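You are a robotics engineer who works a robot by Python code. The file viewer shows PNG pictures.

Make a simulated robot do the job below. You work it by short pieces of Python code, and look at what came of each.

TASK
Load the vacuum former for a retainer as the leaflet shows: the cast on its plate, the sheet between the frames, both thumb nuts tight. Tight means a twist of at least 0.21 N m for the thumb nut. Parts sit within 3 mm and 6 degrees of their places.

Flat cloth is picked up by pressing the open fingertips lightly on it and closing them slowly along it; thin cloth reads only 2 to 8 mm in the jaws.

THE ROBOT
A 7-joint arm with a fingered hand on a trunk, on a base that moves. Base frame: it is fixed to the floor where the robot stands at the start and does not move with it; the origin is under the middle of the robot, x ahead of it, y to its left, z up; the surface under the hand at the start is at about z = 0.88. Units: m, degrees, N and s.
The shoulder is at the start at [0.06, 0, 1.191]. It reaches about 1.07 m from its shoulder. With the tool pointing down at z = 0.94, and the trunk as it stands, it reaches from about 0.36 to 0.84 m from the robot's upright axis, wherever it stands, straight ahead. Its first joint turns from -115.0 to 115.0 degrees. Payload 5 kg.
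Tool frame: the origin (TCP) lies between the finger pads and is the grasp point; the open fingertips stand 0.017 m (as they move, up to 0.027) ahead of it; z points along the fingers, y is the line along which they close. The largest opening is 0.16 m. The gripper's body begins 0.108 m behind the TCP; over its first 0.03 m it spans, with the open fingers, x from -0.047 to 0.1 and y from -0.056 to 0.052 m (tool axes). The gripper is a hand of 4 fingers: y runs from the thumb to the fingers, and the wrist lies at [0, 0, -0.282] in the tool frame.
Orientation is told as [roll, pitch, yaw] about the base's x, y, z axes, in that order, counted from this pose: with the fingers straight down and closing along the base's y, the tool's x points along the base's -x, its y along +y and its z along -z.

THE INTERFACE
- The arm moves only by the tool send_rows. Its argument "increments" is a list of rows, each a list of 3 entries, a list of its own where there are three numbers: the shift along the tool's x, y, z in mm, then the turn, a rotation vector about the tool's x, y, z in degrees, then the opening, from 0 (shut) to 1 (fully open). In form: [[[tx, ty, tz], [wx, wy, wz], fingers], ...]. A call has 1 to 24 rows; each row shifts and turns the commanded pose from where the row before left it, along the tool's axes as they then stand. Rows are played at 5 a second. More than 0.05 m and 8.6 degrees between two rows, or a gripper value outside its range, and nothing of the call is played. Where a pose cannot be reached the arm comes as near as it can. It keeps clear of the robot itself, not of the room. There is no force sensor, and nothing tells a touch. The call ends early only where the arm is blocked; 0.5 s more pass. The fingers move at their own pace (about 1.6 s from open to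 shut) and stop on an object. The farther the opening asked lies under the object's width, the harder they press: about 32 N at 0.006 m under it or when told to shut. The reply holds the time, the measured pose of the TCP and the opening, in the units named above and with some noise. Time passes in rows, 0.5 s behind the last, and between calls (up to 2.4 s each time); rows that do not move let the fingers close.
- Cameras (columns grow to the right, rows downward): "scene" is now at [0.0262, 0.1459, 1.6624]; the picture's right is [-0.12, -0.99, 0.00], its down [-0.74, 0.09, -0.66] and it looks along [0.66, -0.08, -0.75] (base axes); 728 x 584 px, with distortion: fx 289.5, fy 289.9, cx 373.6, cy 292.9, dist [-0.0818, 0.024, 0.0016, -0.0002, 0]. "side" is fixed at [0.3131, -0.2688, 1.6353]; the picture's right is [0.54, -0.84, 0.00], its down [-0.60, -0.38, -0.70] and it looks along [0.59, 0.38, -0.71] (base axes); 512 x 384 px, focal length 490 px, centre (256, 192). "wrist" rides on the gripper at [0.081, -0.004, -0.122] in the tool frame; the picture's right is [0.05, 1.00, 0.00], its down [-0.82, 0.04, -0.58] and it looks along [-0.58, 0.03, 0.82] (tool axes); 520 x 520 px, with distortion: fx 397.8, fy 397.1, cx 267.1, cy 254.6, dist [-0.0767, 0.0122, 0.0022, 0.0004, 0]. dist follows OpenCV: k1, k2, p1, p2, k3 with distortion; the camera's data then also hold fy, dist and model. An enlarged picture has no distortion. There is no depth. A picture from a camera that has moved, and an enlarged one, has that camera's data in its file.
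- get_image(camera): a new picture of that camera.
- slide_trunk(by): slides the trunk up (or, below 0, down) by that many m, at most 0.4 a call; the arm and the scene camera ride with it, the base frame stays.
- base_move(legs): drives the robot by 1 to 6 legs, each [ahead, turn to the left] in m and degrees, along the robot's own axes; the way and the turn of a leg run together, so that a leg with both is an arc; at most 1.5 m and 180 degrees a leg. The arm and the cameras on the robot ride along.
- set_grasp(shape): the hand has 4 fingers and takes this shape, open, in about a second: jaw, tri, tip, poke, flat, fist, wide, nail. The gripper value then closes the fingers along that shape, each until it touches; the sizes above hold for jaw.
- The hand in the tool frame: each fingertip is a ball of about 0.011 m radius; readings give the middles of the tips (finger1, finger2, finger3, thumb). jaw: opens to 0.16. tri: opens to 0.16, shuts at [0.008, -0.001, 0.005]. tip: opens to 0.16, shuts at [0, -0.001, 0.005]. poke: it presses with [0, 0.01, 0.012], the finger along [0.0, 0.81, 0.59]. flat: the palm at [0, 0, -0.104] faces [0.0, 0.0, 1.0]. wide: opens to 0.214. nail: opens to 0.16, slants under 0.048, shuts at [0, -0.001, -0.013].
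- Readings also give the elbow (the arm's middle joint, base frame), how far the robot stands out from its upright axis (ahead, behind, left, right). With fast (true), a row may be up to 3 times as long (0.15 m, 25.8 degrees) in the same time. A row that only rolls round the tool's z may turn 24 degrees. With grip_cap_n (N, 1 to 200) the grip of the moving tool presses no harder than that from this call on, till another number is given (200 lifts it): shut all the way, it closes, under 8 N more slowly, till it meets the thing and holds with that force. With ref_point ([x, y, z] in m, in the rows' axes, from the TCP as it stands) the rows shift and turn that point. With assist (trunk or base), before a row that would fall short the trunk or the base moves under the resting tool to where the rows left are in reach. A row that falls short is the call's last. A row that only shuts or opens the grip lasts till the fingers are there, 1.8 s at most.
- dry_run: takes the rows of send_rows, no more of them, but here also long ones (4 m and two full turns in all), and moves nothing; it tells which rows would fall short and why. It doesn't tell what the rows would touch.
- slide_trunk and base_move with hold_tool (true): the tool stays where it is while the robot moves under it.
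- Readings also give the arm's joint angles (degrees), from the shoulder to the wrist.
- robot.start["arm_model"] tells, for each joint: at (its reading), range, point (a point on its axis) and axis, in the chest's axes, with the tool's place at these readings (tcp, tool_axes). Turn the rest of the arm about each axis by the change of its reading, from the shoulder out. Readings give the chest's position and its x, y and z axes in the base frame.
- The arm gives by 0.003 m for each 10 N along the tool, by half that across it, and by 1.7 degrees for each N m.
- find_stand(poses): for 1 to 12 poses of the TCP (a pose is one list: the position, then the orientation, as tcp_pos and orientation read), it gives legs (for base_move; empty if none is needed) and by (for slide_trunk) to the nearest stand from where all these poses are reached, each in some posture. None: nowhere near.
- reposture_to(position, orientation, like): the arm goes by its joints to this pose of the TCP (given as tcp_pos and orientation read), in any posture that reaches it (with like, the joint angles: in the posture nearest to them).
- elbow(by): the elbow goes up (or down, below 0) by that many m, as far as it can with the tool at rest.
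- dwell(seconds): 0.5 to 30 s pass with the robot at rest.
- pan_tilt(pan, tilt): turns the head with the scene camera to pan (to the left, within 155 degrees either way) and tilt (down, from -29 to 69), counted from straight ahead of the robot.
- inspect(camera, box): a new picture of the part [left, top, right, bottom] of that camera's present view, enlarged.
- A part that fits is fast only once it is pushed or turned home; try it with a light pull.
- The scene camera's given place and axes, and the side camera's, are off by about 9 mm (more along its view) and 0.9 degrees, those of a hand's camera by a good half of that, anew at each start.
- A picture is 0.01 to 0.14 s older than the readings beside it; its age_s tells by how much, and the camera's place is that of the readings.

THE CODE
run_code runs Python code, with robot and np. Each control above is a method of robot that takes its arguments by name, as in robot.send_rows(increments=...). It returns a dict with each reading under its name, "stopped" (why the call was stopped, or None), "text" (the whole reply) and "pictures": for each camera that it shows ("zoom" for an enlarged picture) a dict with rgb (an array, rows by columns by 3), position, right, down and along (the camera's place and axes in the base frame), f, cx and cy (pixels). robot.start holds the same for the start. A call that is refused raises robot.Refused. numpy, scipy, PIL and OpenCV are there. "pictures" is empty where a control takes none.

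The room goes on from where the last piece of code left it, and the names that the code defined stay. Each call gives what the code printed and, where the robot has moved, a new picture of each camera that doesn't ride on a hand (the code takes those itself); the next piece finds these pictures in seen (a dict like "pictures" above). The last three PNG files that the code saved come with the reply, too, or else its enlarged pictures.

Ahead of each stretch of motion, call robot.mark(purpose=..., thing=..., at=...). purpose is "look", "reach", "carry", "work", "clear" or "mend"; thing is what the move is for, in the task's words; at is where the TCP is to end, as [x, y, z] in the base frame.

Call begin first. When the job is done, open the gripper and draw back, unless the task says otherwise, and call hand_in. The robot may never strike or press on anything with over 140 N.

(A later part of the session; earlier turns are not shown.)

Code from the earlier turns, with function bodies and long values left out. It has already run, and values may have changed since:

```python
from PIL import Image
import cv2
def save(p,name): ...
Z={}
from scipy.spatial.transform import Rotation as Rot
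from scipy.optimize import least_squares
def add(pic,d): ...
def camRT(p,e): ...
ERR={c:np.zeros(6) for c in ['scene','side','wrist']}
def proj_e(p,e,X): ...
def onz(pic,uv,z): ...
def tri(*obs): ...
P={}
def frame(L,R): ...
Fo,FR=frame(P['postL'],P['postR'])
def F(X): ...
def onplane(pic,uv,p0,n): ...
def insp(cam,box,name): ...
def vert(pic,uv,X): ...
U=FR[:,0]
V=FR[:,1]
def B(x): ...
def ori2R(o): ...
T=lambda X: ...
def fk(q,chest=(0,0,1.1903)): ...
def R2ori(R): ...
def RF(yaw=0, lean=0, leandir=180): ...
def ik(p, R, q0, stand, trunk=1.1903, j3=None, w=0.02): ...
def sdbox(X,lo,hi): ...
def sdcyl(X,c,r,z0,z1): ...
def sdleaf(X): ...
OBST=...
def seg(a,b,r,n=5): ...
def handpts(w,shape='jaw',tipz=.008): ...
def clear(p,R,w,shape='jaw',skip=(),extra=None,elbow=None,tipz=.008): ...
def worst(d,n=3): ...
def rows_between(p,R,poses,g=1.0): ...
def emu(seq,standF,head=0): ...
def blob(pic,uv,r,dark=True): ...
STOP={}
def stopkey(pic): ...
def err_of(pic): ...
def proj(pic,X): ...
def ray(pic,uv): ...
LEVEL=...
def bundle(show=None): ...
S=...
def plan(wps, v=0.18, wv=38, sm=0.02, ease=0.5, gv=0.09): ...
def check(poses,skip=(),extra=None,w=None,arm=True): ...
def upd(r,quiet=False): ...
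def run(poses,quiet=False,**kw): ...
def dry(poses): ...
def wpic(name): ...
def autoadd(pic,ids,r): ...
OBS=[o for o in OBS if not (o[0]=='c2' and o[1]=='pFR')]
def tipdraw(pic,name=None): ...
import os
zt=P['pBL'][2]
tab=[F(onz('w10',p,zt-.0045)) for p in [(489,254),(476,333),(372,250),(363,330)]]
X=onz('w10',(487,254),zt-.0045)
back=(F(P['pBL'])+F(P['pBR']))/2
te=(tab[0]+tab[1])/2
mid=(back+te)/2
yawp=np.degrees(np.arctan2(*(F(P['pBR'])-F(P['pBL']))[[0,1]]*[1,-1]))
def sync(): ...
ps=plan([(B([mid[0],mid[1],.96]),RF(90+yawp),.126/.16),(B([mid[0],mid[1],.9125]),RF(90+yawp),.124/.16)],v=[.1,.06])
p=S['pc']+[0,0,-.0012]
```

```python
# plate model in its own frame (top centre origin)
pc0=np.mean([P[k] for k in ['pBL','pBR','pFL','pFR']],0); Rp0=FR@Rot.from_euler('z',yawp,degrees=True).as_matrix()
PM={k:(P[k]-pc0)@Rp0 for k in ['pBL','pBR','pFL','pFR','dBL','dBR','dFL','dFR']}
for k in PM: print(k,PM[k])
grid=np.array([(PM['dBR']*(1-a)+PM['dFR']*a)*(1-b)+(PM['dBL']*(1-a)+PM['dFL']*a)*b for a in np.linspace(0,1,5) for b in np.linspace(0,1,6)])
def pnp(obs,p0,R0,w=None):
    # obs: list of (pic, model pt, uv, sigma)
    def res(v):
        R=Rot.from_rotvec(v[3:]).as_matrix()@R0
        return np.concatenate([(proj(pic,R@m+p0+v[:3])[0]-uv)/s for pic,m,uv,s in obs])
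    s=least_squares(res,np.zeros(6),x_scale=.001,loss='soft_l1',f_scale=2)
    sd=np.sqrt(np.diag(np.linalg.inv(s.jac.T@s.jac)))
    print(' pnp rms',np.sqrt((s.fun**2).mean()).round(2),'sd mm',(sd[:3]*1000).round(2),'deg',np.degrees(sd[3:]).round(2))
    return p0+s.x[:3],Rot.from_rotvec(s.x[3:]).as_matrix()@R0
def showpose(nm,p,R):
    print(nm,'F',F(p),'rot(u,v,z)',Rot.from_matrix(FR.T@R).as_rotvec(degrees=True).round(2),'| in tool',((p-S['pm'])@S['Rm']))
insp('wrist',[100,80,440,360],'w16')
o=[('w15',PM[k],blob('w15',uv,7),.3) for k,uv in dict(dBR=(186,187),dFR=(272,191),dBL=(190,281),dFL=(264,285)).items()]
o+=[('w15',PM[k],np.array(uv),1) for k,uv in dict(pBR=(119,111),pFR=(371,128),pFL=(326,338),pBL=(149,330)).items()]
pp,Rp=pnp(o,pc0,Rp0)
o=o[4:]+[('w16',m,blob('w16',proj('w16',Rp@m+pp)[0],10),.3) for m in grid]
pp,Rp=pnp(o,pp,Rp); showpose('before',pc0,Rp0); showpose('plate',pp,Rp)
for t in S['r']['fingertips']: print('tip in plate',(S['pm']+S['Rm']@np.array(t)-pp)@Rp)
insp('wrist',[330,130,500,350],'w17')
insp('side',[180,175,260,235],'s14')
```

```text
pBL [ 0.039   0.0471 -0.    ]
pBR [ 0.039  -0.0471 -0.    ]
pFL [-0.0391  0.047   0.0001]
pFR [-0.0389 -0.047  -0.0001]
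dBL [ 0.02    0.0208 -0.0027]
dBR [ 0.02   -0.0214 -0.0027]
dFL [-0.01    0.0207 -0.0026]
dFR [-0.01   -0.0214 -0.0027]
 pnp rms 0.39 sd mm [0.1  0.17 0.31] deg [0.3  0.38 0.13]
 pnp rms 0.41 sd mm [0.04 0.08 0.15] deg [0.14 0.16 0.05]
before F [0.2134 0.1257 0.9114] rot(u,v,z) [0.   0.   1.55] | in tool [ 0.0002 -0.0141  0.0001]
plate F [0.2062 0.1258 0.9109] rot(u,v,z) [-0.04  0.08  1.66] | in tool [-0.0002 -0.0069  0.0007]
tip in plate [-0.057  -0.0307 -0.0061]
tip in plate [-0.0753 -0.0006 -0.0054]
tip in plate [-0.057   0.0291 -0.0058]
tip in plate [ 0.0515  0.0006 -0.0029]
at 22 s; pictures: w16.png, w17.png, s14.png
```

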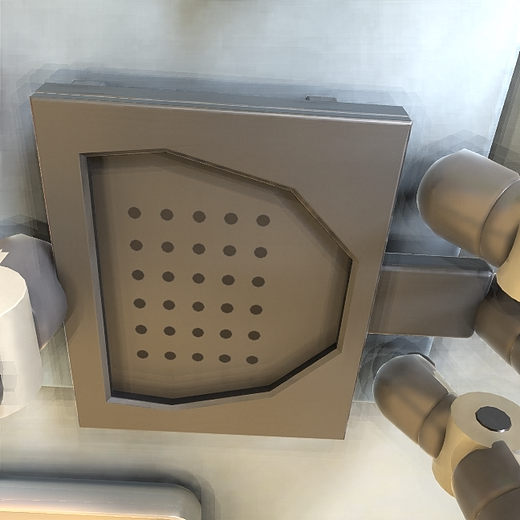

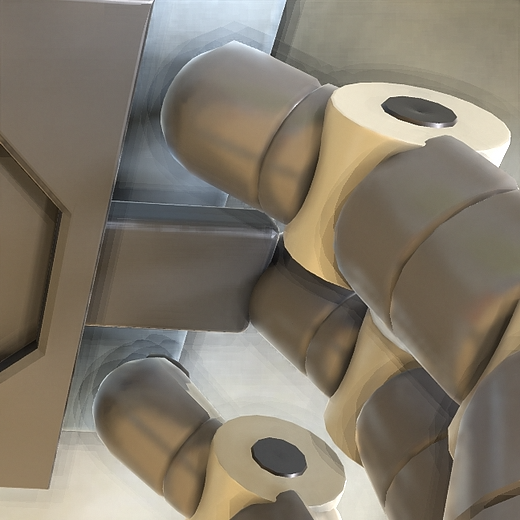

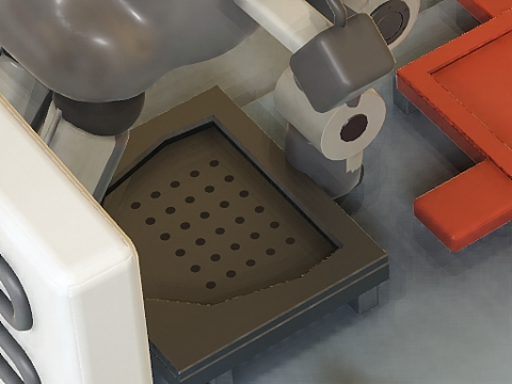

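```python
Fo_old,FR_old=Fo.copy(),FR.copy()
def setF():
    global Fo,FR,U,V
    c=np.mean([P[k] for k in LEVEL[0]],0); v=sum(P[a]-P[b] for a,b in [('hBL','hBR'),('hML','hMR'),('hFL','hFR'),('postL','postR'),('postL','postR'),('pinL','pinR')])
    Fo,FR=frame(c+v,c-v); U,V=FR[:,0],FR[:,1]
    print('F origin',Fo,np.degrees(np.arctan2(FR[1,0],FR[0,0])),'top',c[2],'posts',F(P['postL']),F(P['postR']),'pins',F(P['pinL']),F(P['pinR']))
setF()
DZ=0.005
OB0=dict(OBST); OBST={k:(lambda X,f=f:f(X-[0,0,DZ])) for k,f in OB0.items()}
def inhand(p,R): return (p-S['pm'])@S['Rm'],S['Rm'].T@R
hp,hR=inhand(pp,Rp)
def plate_meas(name):
    global pp,Rp,hp,hR
    pp,Rp=S['pm']+S['Rm']@hp,S['Rm']@hR
    insp('wrist',[100,80,440,360],name)
    for it in range(2):
        o=[(name,m,blob(name,proj(name,Rp@m+pp)[0],11),.3) for m in grid]
        pp,Rp=pnp(o,pp,Rp)
    showpose('plate',pp,Rp); hp,hR=inhand(pp,Rp); print(' in-hand rot',Rot.from_matrix(hR@RF(90).T@FR).as_rotvec(degrees=True))
robot.mark(purpose='carry',thing='plate',at=list(B([-.007,0,.96])))
ps=plan([(S['pc']+[0,0,.05],S['Rc'],S['g'])],v=.08)
r=run(ps); plate_meas('w18')
```

```text
F origin [0.5749 0.1231 0.    ] -20.976965190247242 top 0.9432634683011517 posts [0.0002 0.0737 1.0205] [ 0.0003 -0.0744  1.0204] pins [0.0263 0.0361 0.9494] [ 0.026  -0.0361  0.9494]
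t 23.9 stopped None F [0.2036 0.1257 0.9611] ori [0.3, -0.1, 70.6] w 0.0973 q [-16.0, 52.5, -21.4, 69.1, -140.3, -73.0, 32.7] tr 1.1903
  meas-cmd mm [ 0.5 -1.  -0.2] deg [0.09 0.3  0.28] tips [[0.0299, 0.0567, 0.0074], [0.0005, 0.0634, 0.0059], [-0.0299, 0.0574, 0.0073], [-0.0007, -0.0645, 0.0041]]
code23:6: RuntimeWarning: divide by zero encountered in divide
  bg=np.median(g[(d>r*.85)&m]); fg=np.median(g[d<=r*.25]); w=np.clip(((g-bg)/(fg-bg)-.3)/.4,0,1)*m
code23:6: RuntimeWarning: invalid value encountered in divide
  bg=np.median(g[(d>r*.85)&m]); fg=np.median(g[d<=r*.25]); w=np.clip(((g-bg)/(fg-bg)-.3)/.4,0,1)*m
numpy/_core/fromnumeric.py:3860: RuntimeWarning: Mean of empty slice.
  return _methods._mean(a, axis=axis, dtype=dtype,
numpy/_core/_methods.py:144: RuntimeWarning: invalid value encountered in scalar divide
  ret = ret.dtype.type(ret / rcount)
Traceback (most recent call last):
  File "code32", line 23, in <module>
    r=run(ps); plate_meas('w18')
               ~~~~~~~~~~^^^^^^^
  File "code32", line 19, in plate_meas
    pp,Rp=pnp(o,pp,Rp)
          ~~~^^^^^^^^^
  File "code31", line 12, in pnp
    s=least_squares(res,np.zeros(6),x_scale=.001,loss='soft_l1',f_scale=2)
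ValueError: Residuals are not finite in the initial point.
at 24 s; pictures: scene, side, w18.png
```

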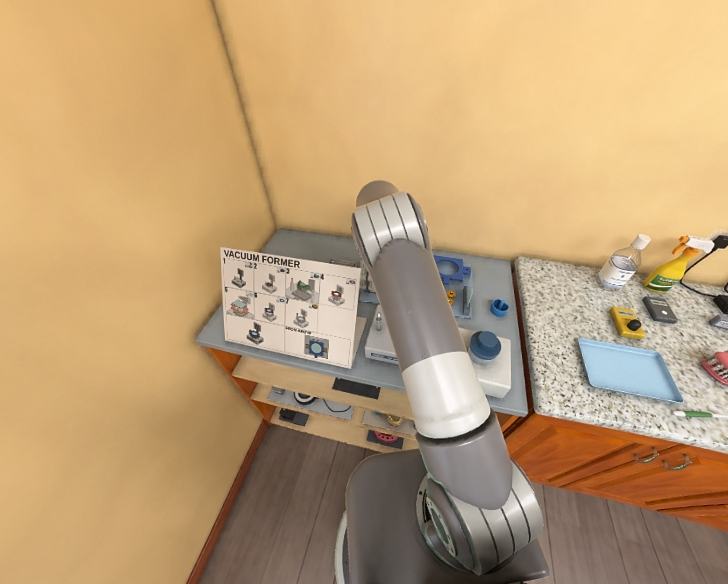

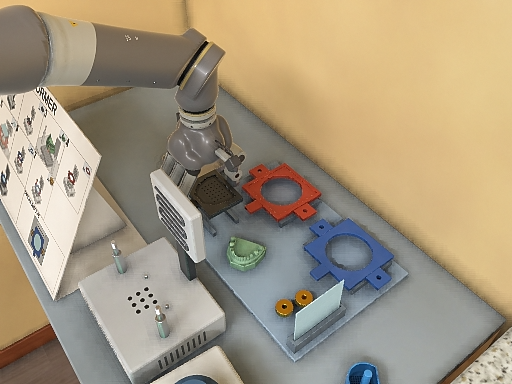

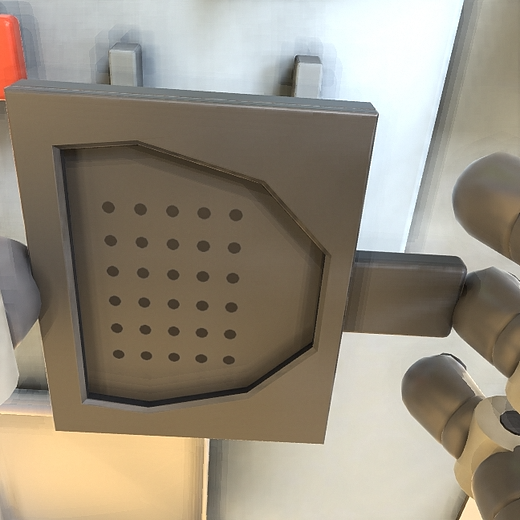

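```python
def dots(pic,rmin=3,rmax=12):
    g=cv2.GaussianBlur(Z[pic]['rgb'].astype(np.float32).mean(2),(0,0),1); bg=cv2.medianBlur(g.astype(np.uint8),41).astype(np.float32)
    m=((bg-g)/np.maximum(bg,1)>.14).astype(np.uint8); n,lab,st,c=cv2.connectedComponentsWithStats(m)
    return np.array([c[i] for i in range(1,n) if np.pi*rmin**2<st[i,4]<np.pi*rmax**2 and .5<st[i,2]/st[i,3]<2 and st[i,4]>.6*st[i,2]*st[i,3]])
def plate_meas(name,new=True):
    global pp,Rp,hp,hR
    if new: insp('wrist',[100,80,440,360],name)
    D=dots(name); best=None
    for dy in np.arange(-.012,.012,.001):
      for dx in np.arange(-.003,.0031,.0015):
        p_,R_=S['pm']+S['Rm']@(hp+[dx,dy,0]),S['Rm']@hR; uv=proj(name,grid@R_.T+p_); c=np.minimum(np.linalg.norm(uv[:,None]-D[None],axis=2).min(1),12).sum()
        if best is None or c<best[0]: best=(c,p_,R_)
    pp,Rp=best[1:]
    for it in range(2):
        uv=proj(name,grid@Rp.T+pp); dd=np.linalg.norm(uv[:,None]-D[None],axis=2)
        o=[(name,m,blob(name,D[j],11),.3) for m,j,x in zip(grid,dd.argmin(1),dd.min(1)) if x<9]
        pp,Rp=pnp(o,pp,Rp)
    showpose('plate',pp,Rp); hp,hR=inhand(pp,Rp); print(' n',len(o),'in-hand rot',Rot.from_matrix(hR@FR.T@RF(90)).as_rotvec(degrees=True))
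    for t in S['r']['fingertips']: print('  tip in plate',(S['pm']+S['Rm']@np.array(t)-pp)@Rp)
plate_meas('w18',False)
```

```text
pnp rms 0.43 sd mm [0.05 0.08 0.16] deg [0.17 0.18 0.06]
 pnp rms 0.43 sd mm [0.05 0.08 0.16] deg [0.17 0.18 0.06]
plate F [0.2185 0.1268 0.962 ] rot(u,v,z) [3.67 0.41 1.36] | in tool [-0.0007 -0.0149 -0.001 ]
 n 30 in-hand rot [-0.0616 -3.5727  0.2042]
  tip in plate [-0.0714 -0.0313 -0.0065]
  tip in plate [-0.0782 -0.0019 -0.0069]
  tip in plate [-0.0723  0.0284 -0.0101]
  tip in plate [ 0.0497 -0.0001 -0.005 ]
at 24 s; pictures: none, as the robot has not moved
```

```python
robot.mark(purpose='mend',thing='plate',at=list(S['pc']+[0,0,-.046]))
p0_=S['pc'].copy(); Rc=S['Rc']
pd=p0_.copy(); pd[2]=.9102
ps=plan([(pd,Rc,S['g'])],v=.07)
pu=pd.copy(); pu[2]=.9153
ps+=[(pd,Rc,.110/.16),(pd,Rc,.118/.16),((pd+pu)/2,Rc,.118/.16),(pu,Rc,.118/.16),(pu,Rc,.112/.16)]
r=run(ps)
r=run([(pu,Rc,0),(pu,Rc,0)],grip_cap_n=20)
hp=hp+[0,0.002,.005]; hR=S['Rm'].T@Rp0
plate_meas('w19')
```

```text
t 28.3 stopped None F [0.2033 0.126  0.9161] ori [-0.2, -0.2, 70.7] w 0.1118 q [-15.6, 55.9, -20.5, 70.1, -141.4, -67.3, 30.3] tr 1.1907
  meas-cmd mm [ 0.2 -0.7  0.8] deg [ 0.21 -0.19  0.38] tips [[0.0302, 0.0648, 0.0068], [0.0002, 0.0649, 0.0071], [-0.03, 0.065, 0.007], [0.0002, -0.0632, 0.0044]]
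t 31.6 stopped None F [0.203  0.1259 0.9159] ori [-0.1, -0.2, 70.7] w 0.0789 q [-15.6, 55.9, -20.4, 70.0, -141.4, -67.5, 30.3] tr 1.1907
  meas-cmd mm [-0.1 -0.8  0.6] deg [ 0.2  -0.09  0.38] tips [[0.0303, 0.0326, 0.0061], [-0.0007, 0.0629, 0.0066], [-0.0304, 0.0338, 0.0057], [0.0002, -0.0632, 0.0044]]
 pnp rms 0.41 sd mm [0.05 0.08 0.17] deg [0.16 0.17 0.06]
 pnp rms 0.41 sd mm [0.05 0.08 0.17] deg [0.16 0.17 0.06]
plate F [0.2182 0.1257 0.912 ] rot(u,v,z) [-0.11 -0.53  1.37] | in tool [ 0.0006 -0.0151  0.004 ]
 n 30 in-hand rot [0.4248 0.3197 0.3048]
  tip in plate [-0.0476 -0.0299 -0.002 ]
  tip in plate [-0.0781  0.0009 -0.0021]
  tip in plate [-0.0491  0.0308 -0.0012]
  tip in plate [ 0.0481  0.0007 -0.0008]
at 32 s; pictures: scene, side, w19.png
```

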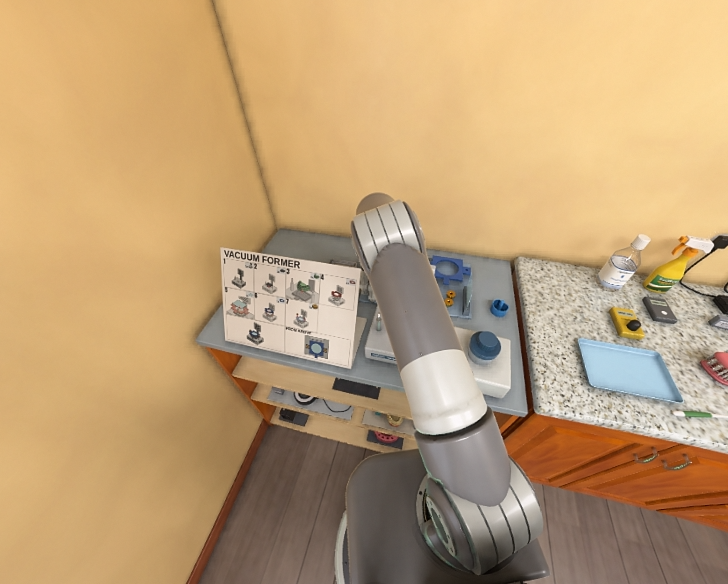

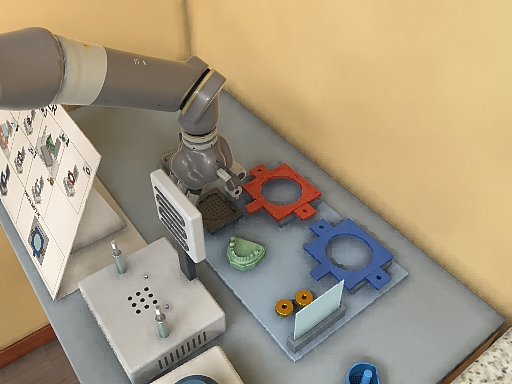

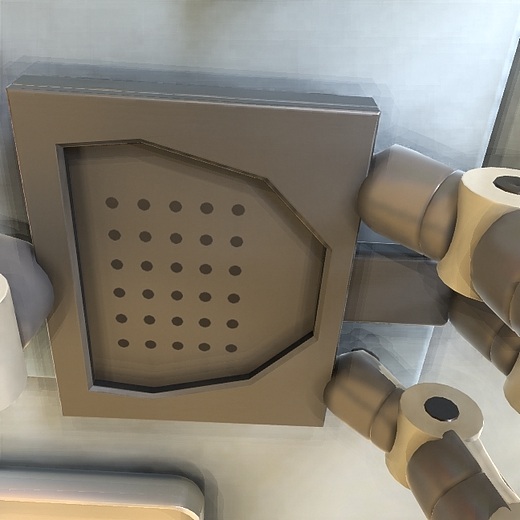

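```python
robot.mark(purpose='carry',thing='plate',at=list(B([-.015,0,.96])))
ps=plan([(S['pc']+[0,0,.05],S['Rc'],0)],v=.1)
r=run(ps); plate_meas('w20')
```

```text
t 33.3 stopped None F [0.2031 0.1263 0.9641] ori [-0.1, -0.2, 70.7] w 0.0295 q [-16.2, 52.0, -21.5, 69.6, -140.6, -72.7, 32.6] tr 1.1907
  meas-cmd mm [ 0.  -0.4 -1.2] deg [ 0.2  -0.09  0.38] tips [[0.0292, 0.0115, 0.006], [0.0, 0.0384, 0.0055], [-0.0294, 0.012, 0.0059], [0.0001, -0.0314, 0.0041]]
 pnp rms 10.15 sd mm [0.15 0.37 0.67] deg [0.61 0.5  0.37]
 pnp rms 11.9 sd mm [0.17 0.33 0.6 ] deg [0.42 0.75 0.41]
plate F [0.2088 0.1286 0.9537] rot(u,v,z) [-21.19  -0.44   0.37] | in tool [-0.0021 -0.0058  0.0104]
 n 12 in-hand rot [ 0.0306 21.3958  1.2736]
  tip in plate [-0.0166 -0.0311 -0.0073]
  tip in plate [-0.0441 -0.0047  0.0037]
  tip in plate [-0.0183  0.0234  0.0141]
  tip in plate [ 0.0257 -0.0038  0.0052]
at 34 s; pictures: scene, side, w20.png
```

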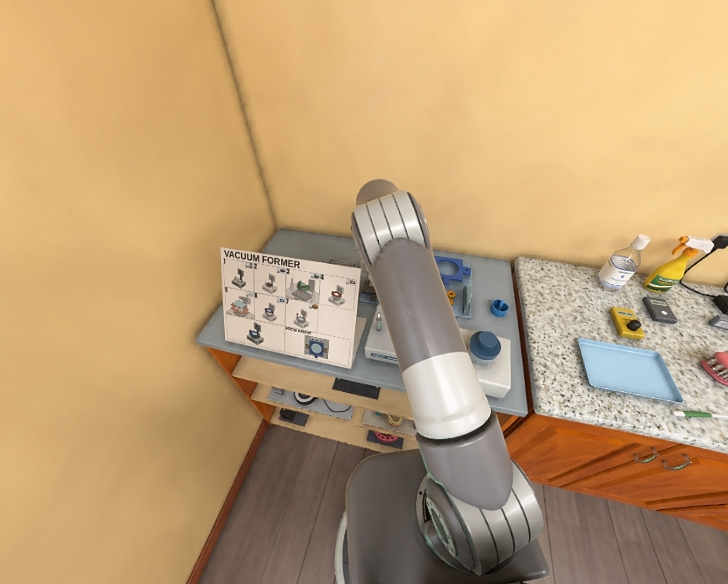

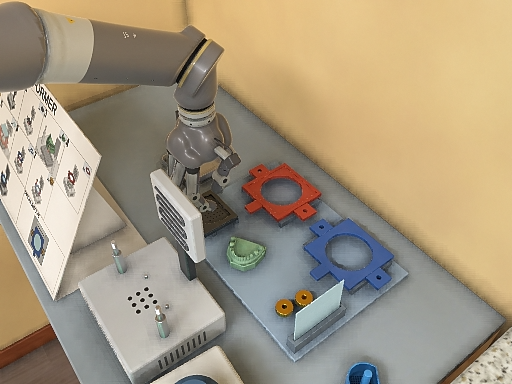

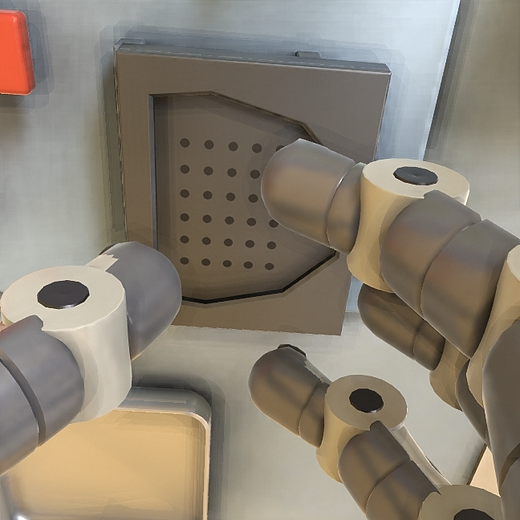

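```python
hp,hR=inhand(B([.2182,.1257,.9115]),Rp0)
plate_meas('w20',False)
insp('side',[180,175,260,235],'s15')
# depth check of the hand camera by the 60 mm between the joint discs of finger 1 and 3
a=blob('w20',(414,176),26); b=blob('w20',(366,400),24); print(a,b)
def tray(pic,uv):
    R,t=camRT(Z[pic],ERR['wrist']); R0_,t0=camRT(Z[pic],np.zeros(6))
    p=Z[pic]; u=(np.array(uv,float)-[p['cx'],p['cy']])/p['f']; d=R@np.r_[u,1]; return (t-S['pm'])@S['Rm'],(d/np.linalg.norm(d))@S['Rm']
t,da=tray('w20',a); _,db=tray('w20',b)
s=np.linalg.lstsq(np.c_[da,-db],[.06,0,0],rcond=None)[0]; print('cam',t,'discs',t+da*s[0],t+db*s[1])
_,da=tray('w20',(300,140)); _,db=tray('w20',(283,346))
s=np.linalg.lstsq(np.c_[da,-db],[.06,0,0],rcond=None)[0]; print('apex',t+da*s[0],t+db*s[1])
```

```text
pnp rms 0.35 sd mm [0.08 0.16 0.42] deg [0.35 0.37 0.08]
 pnp rms 0.35 sd mm [0.08 0.16 0.42] deg [0.35 0.37 0.08]
plate F [0.2135 0.1279 0.9122] rot(u,v,z) [-0.06  0.14  0.89] | in tool [-0.0012 -0.0103  0.0519]
 n 24 in-hand rot [-0.2388  0.2539  0.7902]
  tip in plate [-0.0216 -0.0309  0.0457]
  tip in plate [-0.0489 -0.002   0.0462]
  tip in plate [-0.0229  0.0277  0.046 ]
  tip in plate [ 0.0209 -0.0012  0.0479]
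[418.0479 181.2657] [365.9195 400.4547]
cam [ 0.0825 -0.0031 -0.1264] discs [ 0.0388  0.0316 -0.0137] [-0.0212  0.0311 -0.0135]
apex [0.0386 0.009  0.0081] [-0.0214  0.0102  0.008 ]
at 35 s; pictures: s15.png
```

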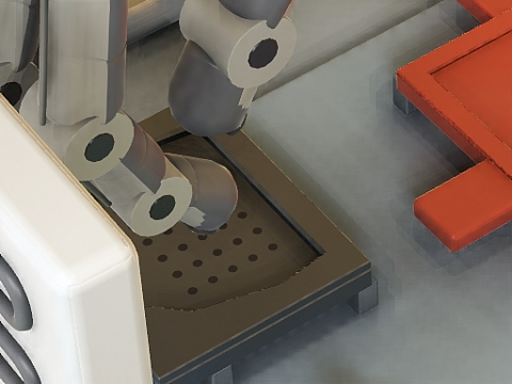

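```python
Rg=RF(90+0.9-.35)
pg=B([.1985,.128,.9115])
robot.mark(purpose='mend',thing='plate',at=list(pg))
S['g']=.03/.16
ps=plan([(pg+[0,0,.035],Rg,.124/.16),(pg,Rg,.122/.16)],v=.07,gv=.085)
r=run(ps,grip_cap_n=200)
r=run([(S['pc'],S['Rc'],0)])
# tool pose as the hand camera's data give it
p=Z['w0']; Rcam0,tcam0=camRT(p,np.zeros(6)); RCT=ori2R([0,0,0]).T@Rcam0; TCT=np.array([.081,-.004,-.122])
def toolof(pic):
    R,t=camRT(Z[pic],STOP.get(stopkey(pic),np.zeros(6))); Rt=R@RCT.T; return t-Rt@TCT,Rt
def inhand(p,R,pic):
    a,Rt=toolof(pic); return (p-a)@Rt,Rt.T@R
def plate_meas(name,new=True):
    global pp,Rp,hp,hR
    if new: insp('wrist',[100,80,440,360],name)
    a,Rt=toolof(name); print('tool by camera',F(a),'minus cmd',((a-S['pc'])@FR*1000).round(1),(Rot.from_matrix(Rt@S['Rc'].T).as_rotvec(degrees=True)@FR).round(2))
    D=dots(name); best=None
    for dy in np.arange(-.008,.008,.001):
      for dx in np.arange(-.003,.0031,.0015):
        p_,R_=a+Rt@(hp+[dx,dy,0]),Rt@hR; uv=proj(name,grid@R_.T+p_); c=np.minimum(np.linalg.norm(uv[:,None]-D[None],axis=2).min(1),12).sum()
        if best is None or c<best[0]: best=(c,p_,R_)
    pp,Rp=best[1:]
    for it in range(2):
        uv=proj(name,grid@Rp.T+pp); dd=np.linalg.norm(uv[:,None]-D[None],axis=2)
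        o=[(name,m,blob(name,D[j],11),.3) for m,j,x in zip(grid,dd.argmin(1),dd.min(1)) if x<9]
        pp,Rp=pnp(o,pp,Rp)
    hp,hR=inhand(pp,Rp,name); print('plate',F(pp),Rot.from_matrix(FR.T@Rp).as_rotvec(degrees=True).round(2),'n',len(o),'in hand',hp,Rot.from_matrix(hR@FR.T@RF(90)).as_rotvec(degrees=True).round(2))
    for t in S['r']['fingertips']: print('  tip in plate',(np.array(t)-hp)@hR)
hp=np.array([0,-.015,0]); hR=RF(90).T@FR
plate_meas('w21')
```

```text
t 37.7 stopped None F [0.1981 0.1288 0.9119] ori [0.1, -0.1, 69.8] w 0.1219 q [-16.9, 55.9, -21.8, 71.2, -140.1, -66.7, 30.4] tr 1.1907
  meas-cmd mm [-0.4  0.8  0.4] deg [0.1  0.1  0.23] tips [[0.0296, 0.0709, 0.0068], [-0.0008, 0.0732, 0.0048], [-0.03, 0.0704, 0.0062], [0.0007, -0.0725, 0.0051]]
t 40.0 stopped None F [0.1979 0.1289 0.9121] ori [0.0, -0.1, 69.8] w 0.0853 q [-16.9, 55.9, -21.8, 71.2, -140.1, -66.7, 30.4] tr 1.1907
  meas-cmd mm [-0.6  0.9  0.6] deg [0.1  0.   0.23] tips [[0.0298, 0.0401, 0.0062], [0.0007, 0.0706, 0.0063], [-0.0299, 0.0387, 0.006], [-0.0001, -0.0614, 0.0047]]
tool by camera [0.1982 0.129  0.9129] minus cmd [-0.3  1.   1.4] [0.02 0.   0.03]
 pnp rms 0.4 sd mm [0.05 0.08 0.16] deg [0.15 0.17 0.06]
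 pnp rms 0.4 sd mm [0.05 0.08 0.16] deg [0.15 0.17 0.06]
plate [0.2073 0.1284 0.9117] [-0.07  0.09  0.51] n 30 in hand [ 0.0006 -0.0091  0.0013] [-0.09  0.09  0.07]
  tip in plate [-0.0491 -0.0292 -0.0051]
  tip in plate [-0.0796 -0.0002 -0.0052]
  tip in plate [-0.0478  0.0305 -0.0048]
  tip in plate [ 0.0524  0.0008 -0.0034]
at 40 s; pictures: scene, side, w21.png
```

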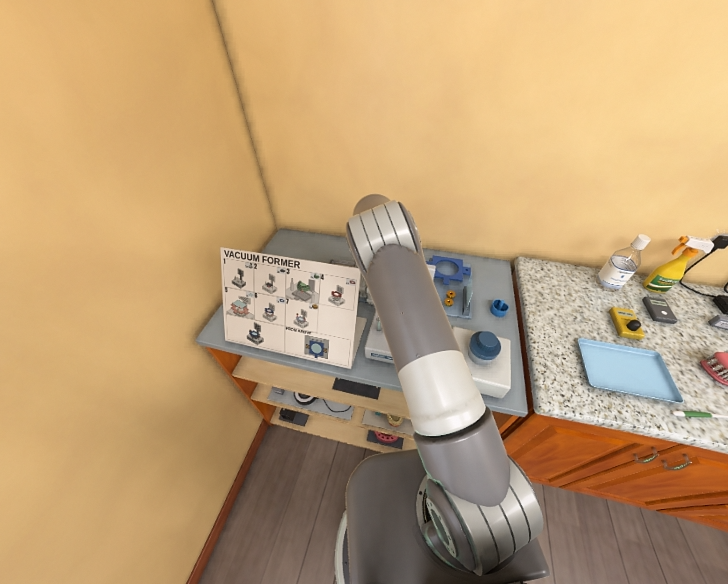

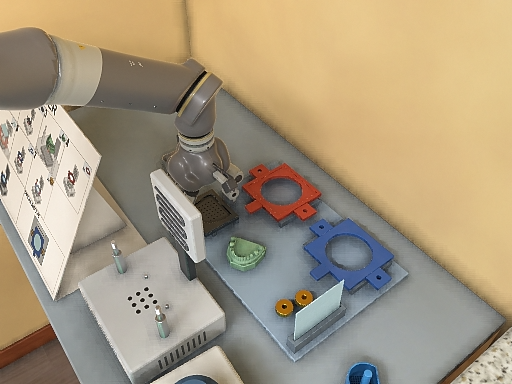

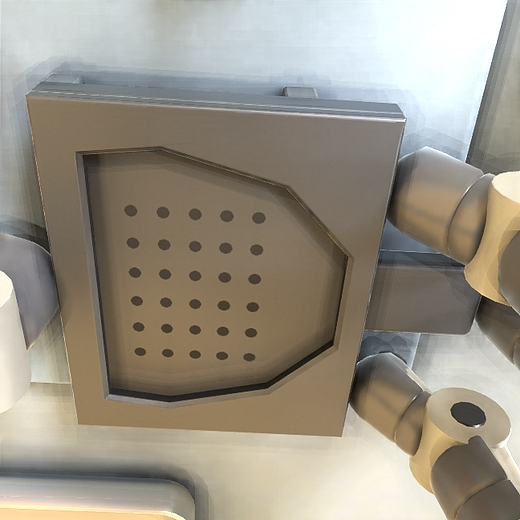

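```python
robot.mark(purpose='carry',thing='plate',at=list(B([-.01,0,.96])))
ps=plan([(S['pc']+[0,0,.04],S['Rc'],0)],v=.07)
r=run(ps); plate_meas('w22')
```

```text
t 41.9 stopped None F [0.1984 0.1268 0.9517] ori [0.0, -0.1, 69.7] w 0.0813 q [-16.5, 52.5, -21.4, 70.8, -140.9, -70.8, 32.8] tr 1.1903
  meas-cmd mm [-0.1 -1.2  0.2] deg [0.1  0.   0.13] tips [[0.0298, 0.0379, 0.0058], [-0.0007, 0.0679, 0.0074], [-0.0302, 0.0389, 0.0061], [0.0005, -0.0572, 0.0036]]
tool by camera [0.1989 0.128  0.9529] minus cmd [0.4 0.  1.4] [-0.    0.    0.16]
 pnp rms 0.41 sd mm [0.05 0.08 0.16] deg [0.15 0.17 0.06]
 pnp rms 0.41 sd mm [0.05 0.08 0.16] deg [0.15 0.17 0.06]
plate [0.2078 0.1275 0.9517] [ 0.02 -0.15  0.38] n 30 in hand [ 0.0006 -0.0089  0.0012] [ 0.16 -0.03  0.33]
  tip in plate [-0.0467 -0.0295 -0.0044]
  tip in plate [-0.0768  0.0009 -0.006 ]
  tip in plate [-0.048   0.0305 -0.0048]
  tip in plate [ 0.0483  0.0004 -0.0025]
at 42 s; pictures: scene, side, w22.png
```

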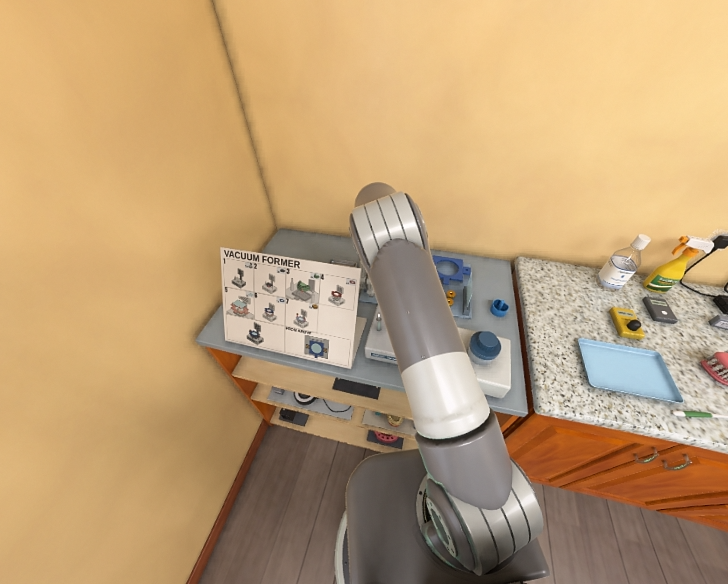

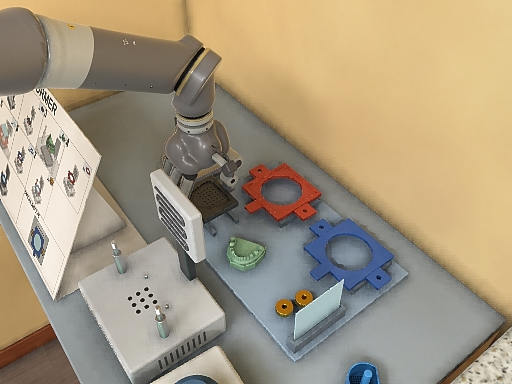

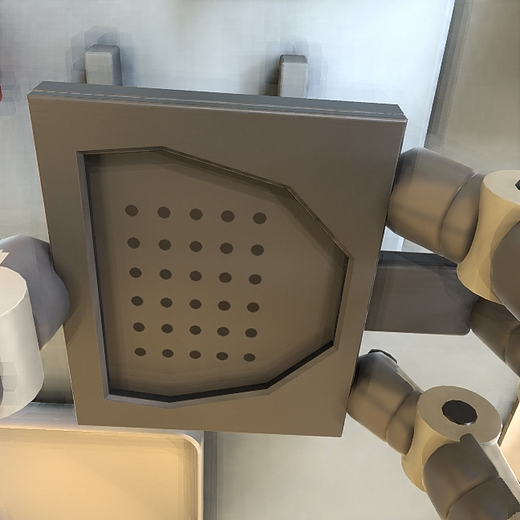

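```python
def slab(hp,hR,a,b,z0,z1,r=.004,n=9):
    pts=[[x,y,z] for x in np.linspace(a[0]+r,a[1]-r,n) for y in np.linspace(b[0]+r,b[1]-r,n) for z in {z0+r,z1-r}]
    return np.c_[np.array(pts)@hR.T+hp,np.full(len(pts),r)]
ex=slab(hp,hR,(-.039,.039),(-.048,.048),-.012,0)
def tool_for(po,Ro):
    Rt=Ro@hR.T; return po-Rt@hp,Rt
pt,Rt=tool_for(B([0,0,.9433+.012+.022]),FR); print(F(pt),R2ori(Rt))
ps=plan([(B([.195,.11,1.205]),Rt,0),(B([.15,.085,1.215]),Rt,0),(B([-.02,.01,1.215]),Rt,0),(B([-.035,0,1.17]),Rt,0),(B([-.028,0,1.0]),Rt,0),(pt,Rt,0)],v=[.2,.2,.2,.2,.16,.06])
check(ps,extra=ex,w=.1); dry(ps)
```

```text
[-0.0089  0.0006  0.9785] [ 0.1578  0.0276 69.354 ]
24 rows; clear heater:2 coil:3 column:6 former:18 postR:19 | ik err 0.0 [ -20.   20.  -21.  122. -157.  -46.   23.]
every row is in reach
at 42 s; pictures: scene, side
```

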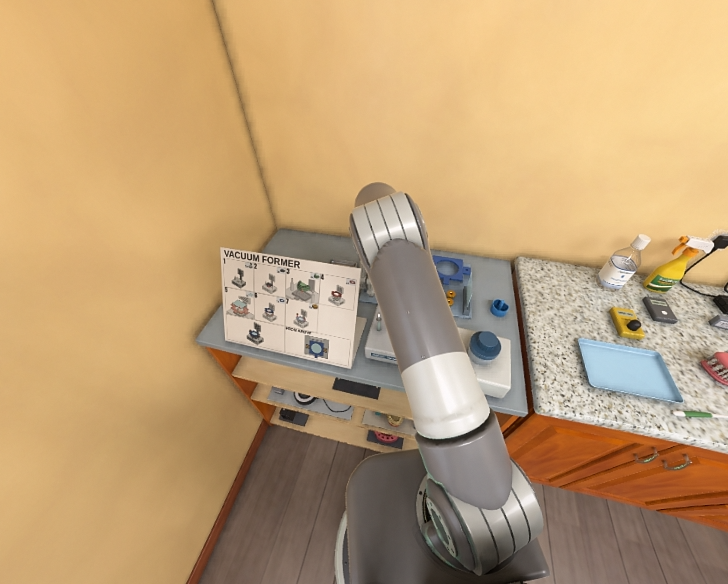

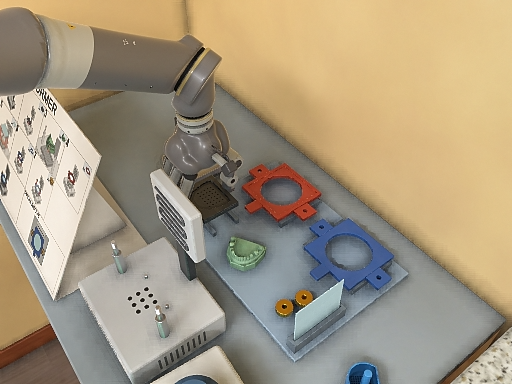

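```python
insp('side',[165,95,265,215],'s16')
def tj(pic,uv,pm,Rm,x):
    return ((onplane(pic,uv,pm+Rm[:,0]*x,Rm[:,0])-pm)@Rm).round(4)
Bo=lambda x:Fo_old+FR_old@np.array(x)
h=lambda uv:(np.array(uv)+.5)/2-.5
a,Rt_=toolof('w9'); print('0.076',tj('s12',h((871,448)),a,Rt_,.0135),tj('s12',h((871,298)),a,Rt_,.016),'f1 mid',tj('s12',h((278,708)),a,Rt_,.041))
a,Rt_=toolof('w14'); print('0.073',tj('s13',h((728,318)),a,Rt_,.0135),tj('s13',h((733,168)),a,Rt_,.016))
a,Rt_=toolof('w15'); print('0.058',tj('s14',(354,127),a,Rt_,.0135),tj('s14',(388,22),a,Rt_,.016), 'wrist', tj('w15',(72,240),a,Rt_,.0135))
a,Rt_=toolof('w20'); print('0.031',tj('s15',(263,53),a,Rt_,.0135),tj('w20',(63,293),a,Rt_,.0135),'f1',tj('s15',(163,206),a,Rt_,.0405),tj('s15',(100,147),a,Rt_,.041),tj('w20',(414,176),a,Rt_,.0405))
```

```text
0.076 [ 0.0135 -0.0765 -0.0208] [ 0.016  -0.0757 -0.0623] f1 mid [ 0.041   0.0742 -0.0596]
0.073 [ 0.0135 -0.074  -0.021 ] [ 0.016  -0.0742 -0.0634]
0.058 [ 0.0135 -0.061  -0.0209] [ 0.016  -0.0733 -0.0611] wrist [ 0.0135 -0.0599 -0.0211]
0.031 [ 0.0135 -0.0276 -0.0178] [ 0.0135 -0.0394 -0.0195] f1 [ 0.0405  0.0268 -0.0105] [ 0.041   0.0448 -0.047 ] [ 0.0405  0.0305 -0.0121]
at 42 s; pictures: s16.png
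```

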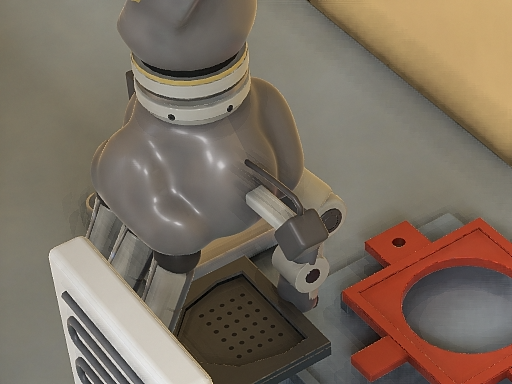

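```python
def twolink(a,b,L1,L2,sg):
    d=b-a; c=min(np.linalg.norm(d),L1+L2-1e-6); e=d/np.linalg.norm(d); x=(c*c+L1*L1-L2*L2)/(2*c); hh=np.sqrt(max(L1*L1-x*x,0))
    return a+e*x+sg*hh*np.array([e[1],-e[0]])
def handpts(w,shape='jaw',tipz=.0065):
    # w: opening, or (finger1,finger2,finger3,thumb) tip y
    ys=list(w) if hasattr(w,'__len__') else [w/2+.011]*3+[-w/2-.013]
    Sx=[]
    for x,y in zip([.03,0,-.03],ys):
        if shape=='tip' and x!=0:
            Sx+=seg([x,.04,-.113],[x,.124,-.013],.0125,10); continue
        ang=np.radians(np.interp(y,[.011,.05,.075,.091],[47,35,18,-3])); t=np.array([y,tipz]); dj=t+.027*np.array([np.sin(ang),-np.cos(ang)])
        a=np.array([.04,-.113]); m=twolink(a,dj,.065,.039,1)
        Sx+=seg(np.r_[x,a],np.r_[x,m],.0125)+seg(np.r_[x,m],np.r_[x,dj],.012,4)+seg(np.r_[x,dj],np.r_[x,t],.011,3)
    y=ys[3]; t=np.array([y,tipz-.0025]); dj=t+[np.interp(-y,[.013,.031,.058,.076,.093],[-.012,-.008,-.003,0,.005]),-.0245]
    a=np.array([-.035,-.115]); m=twolink(a,dj,.066,.042,-1)
    Sx+=seg(np.r_[0,a],np.r_[0,m],.015)[:-1]+seg(np.r_[0,m],np.r_[0,dj],.0135,4)+seg(np.r_[0,dj],np.r_[0,t],.013,3)
    for x in [-.027,0,.027]:
        for y in [-.036,-.002,.032]:
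            for z in [-.128,-.15]: Sx.append(np.array([x if y>-.03 else x*.7,y,z,.02]))
    Sx+=seg([.04,-.004,-.14],[.084,-.004,-.135],.014)+[np.array([.083,-.004,-.127,.016]),np.array([.086,-.004,-.145,.016])]
    Sx+=seg([0,0,-.17],[0,0,-.282],.042)+[np.array([0,0,-.282,.055])]
    return np.array(Sx)
for y in [.013,.028,.058,.073,.092]:
    H=handpts([y-.002]*3+[-y]); print(y,(H[:,1]-H[:,3]).min().round(4),(H[:,1]+H[:,3]).max().round(4))
zt=P['hMM'][2]
print('column',[F(onz(*a,zt)) for a in [('c1',(435,123)),('w1',(104,369)),('c1',(364,114)),('w1',(160,391)),('s3',(340,126))]])
print('heater bot R front',F(tri(('c2',(625,422)),('w3',(248,25)),('s11',(340,338)))),'top',F(tri(('c2',(640,180)),('w3',(272,236)))),'coil',F(tri(('c2',(583,380)),('w3',(299,68)))))
print('heater from above',[F(onz('w5',p,1.152)) for p in [(283,172),(316,176),(326,60),(287,60)]])
print('leaf',F(tri(('s11',(93,66)),('c6',(291,77)))),F(tri(('c6',(268,547)),('s8',(74,357)),('w4',(496,107)))))
pt,Rt=tool_for(B([0,0,.9433+.012+.0105]),FR)
ps=plan([(B([.195,.11,1.205]),Rt,0),(B([.15,.085,1.215]),Rt,0),(B([-.025,.01,1.215]),Rt,0),(B([-.042,0,1.17]),Rt,0),(B([-.038,0,.978]),Rt,0),(pt,Rt,0)],v=[.22,.22,.22,.2,.18,.05])
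tipy=[t[1] for t in S['r']['fingertips']]
_=check(ps,extra=ex,w=tipy)
```

```text
0.013 -0.0668 0.0575
0.028 -0.0748 0.0695
0.058 -0.0862 0.0831
0.073 -0.0885 0.0926
0.092 -0.105 0.1012
column [array([ 0.0828, -0.0154,  0.9433]), array([ 0.0818, -0.0132,  0.9433]), array([0.0808, 0.0151, 0.9433]), array([0.0808, 0.015 , 0.9433]), array([ 0.0804, -0.0122,  0.9433])]
heater bot R front [ 0.0805 -0.0552  1.0418] top [ 0.072  -0.0611  1.1533] coil [ 0.0749 -0.0424  1.0644]
heater from above [array([0.0939, 0.049 , 1.152 ]), array([0.0762, 0.0502, 1.152 ]), array([ 0.0784, -0.0075,  1.152 ]), array([ 0.0962, -0.0065,  1.152 ])]
leaf [0.0348 0.1297 1.146 ] [-0.1171  0.1296  0.8866]
24 rows; clear column:5 former:6 heater:7 coil:7 postR:19 | ik err 0.0 [ -20.   22.  -21.  123. -156.  -44.   22.]
at 42 s; pictures: none, as the robot has not moved
```

```python
ps=plan([(B([.195,.11,1.205]),Rt,0),(B([.15,.085,1.215]),Rt,0),(B([-.025,.01,1.215]),Rt,0),(B([-.044,0,1.17]),Rt,0),(B([-.04,0,.985]),Rt,0)],v=[.22,.22,.22,.2,.16])
_=check(ps,extra=ex,w=tipy)
r=run(ps); plate_meas('w23'); os.remove('w23.png'); wpic('w24')
insp('wrist',[100,0,300,130],'w25'); insp('wrist',[130,300,300,450],'w26')
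```

```text
22 rows; clear postR:19 postL:20 former:24 coil:26 heater:30 | ik err 0.0 [ -22.   16.  -21.  127. -159.  -45.   26.]
t 46.6 stopped None F [-0.0385 -0.0017  0.9854] ori [0.2, 0.0, 69.7] w 0.0812 q [-21.9, 16.4, -21.9, 127.0, -158.4, -44.7, 24.7] tr 1.1909
  meas-cmd mm [ 1.5 -1.7  0.4] deg [0.03 0.04 0.35] tips [[0.0298, 0.0379, 0.0058], [-0.0007, 0.0679, 0.0074], [-0.0302, 0.0389, 0.0061], [0.0005, -0.0572, 0.0036]]
tool by camera [-0.0385 -0.0019  0.9862] minus cmd [ 1.5 -1.9  1.2] [0.02 0.17 0.42]
 pnp rms 0.43 sd mm [0.05 0.09 0.16] deg [0.15 0.17 0.06]
 pnp rms 0.43 sd mm [0.05 0.09 0.16] deg [0.15 0.17 0.06]
plate [-0.0295 -0.0022  0.985 ] [0.11 0.08 0.46] n 30 in hand [ 0.0004 -0.009   0.0012] [ 0.25 -0.12  0.29]
  tip in plate [-0.0468 -0.0296 -0.0044]
  tip in plate [-0.077   0.0007 -0.0059]
  tip in plate [-0.0481  0.0304 -0.0048]
  tip in plate [ 0.0481  0.0002 -0.0027]
at 47 s; pictures: scene, side, w24.png, w25.png, w26.png
```

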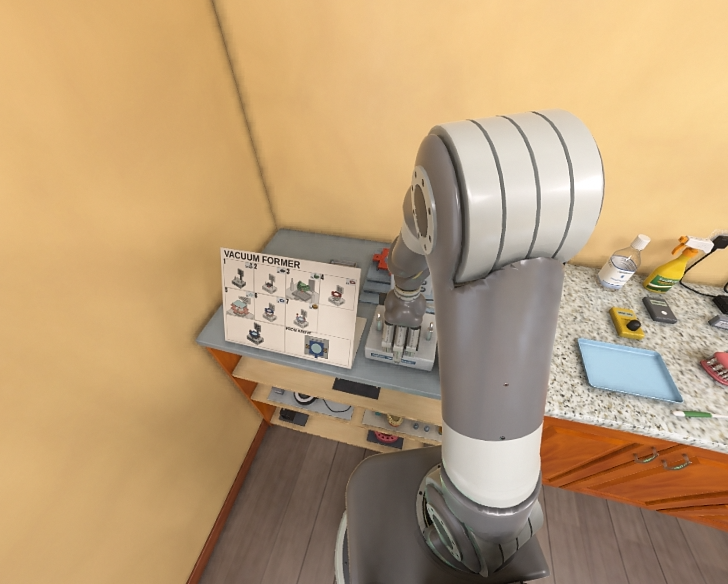

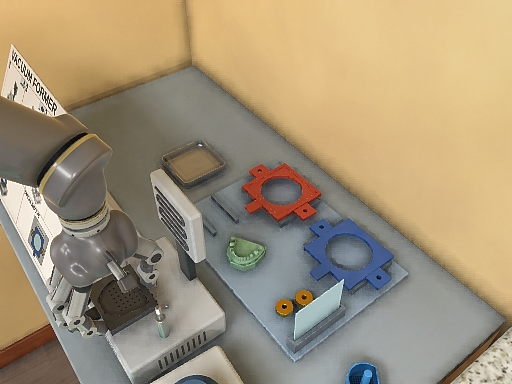

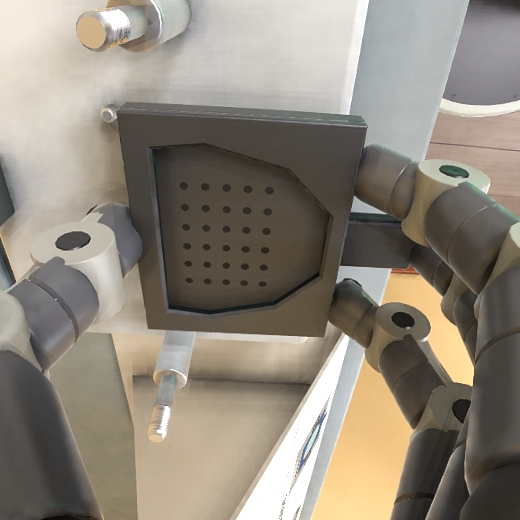

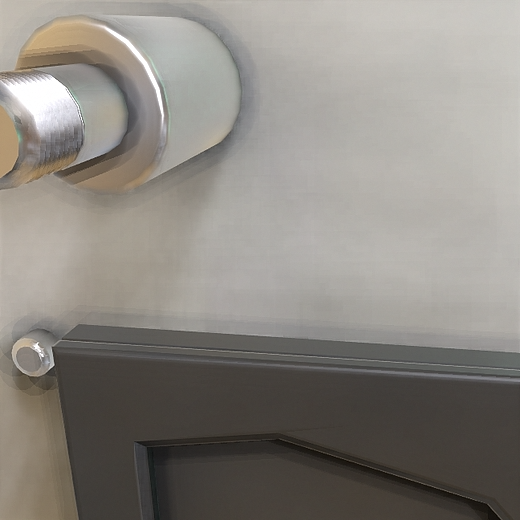

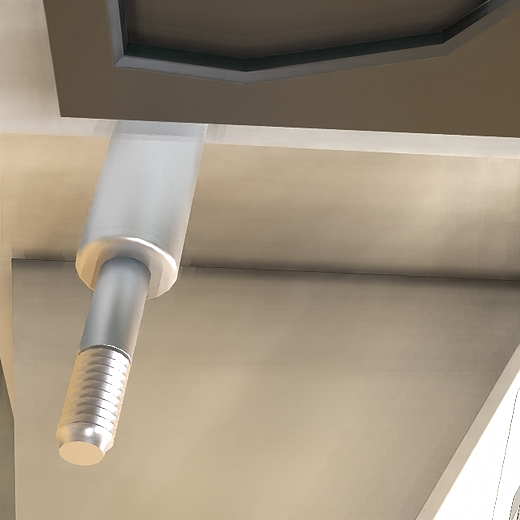

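```python
insp('wrist',[60,0,210,140],'w27')
for pic,k in [('w26','postL'),('w25','pinR'),('w27','postR'),('w27','pinR')]: print(pic,k,proj(pic,P[k]))
im=Z['w27']['rgb']; Image.fromarray(im).resize((1040,1040),Image.LANCZOS).save('w27.png')
```

```text
w26 postL [[ 84.3826 455.9021]]
w25 pinR [[ 33.9477 362.9246]]
w27 postR [[123.5092 142.487 ]]
w27 pinR [[184.253  427.2895]]
at 47 s; pictures: w27.png
```

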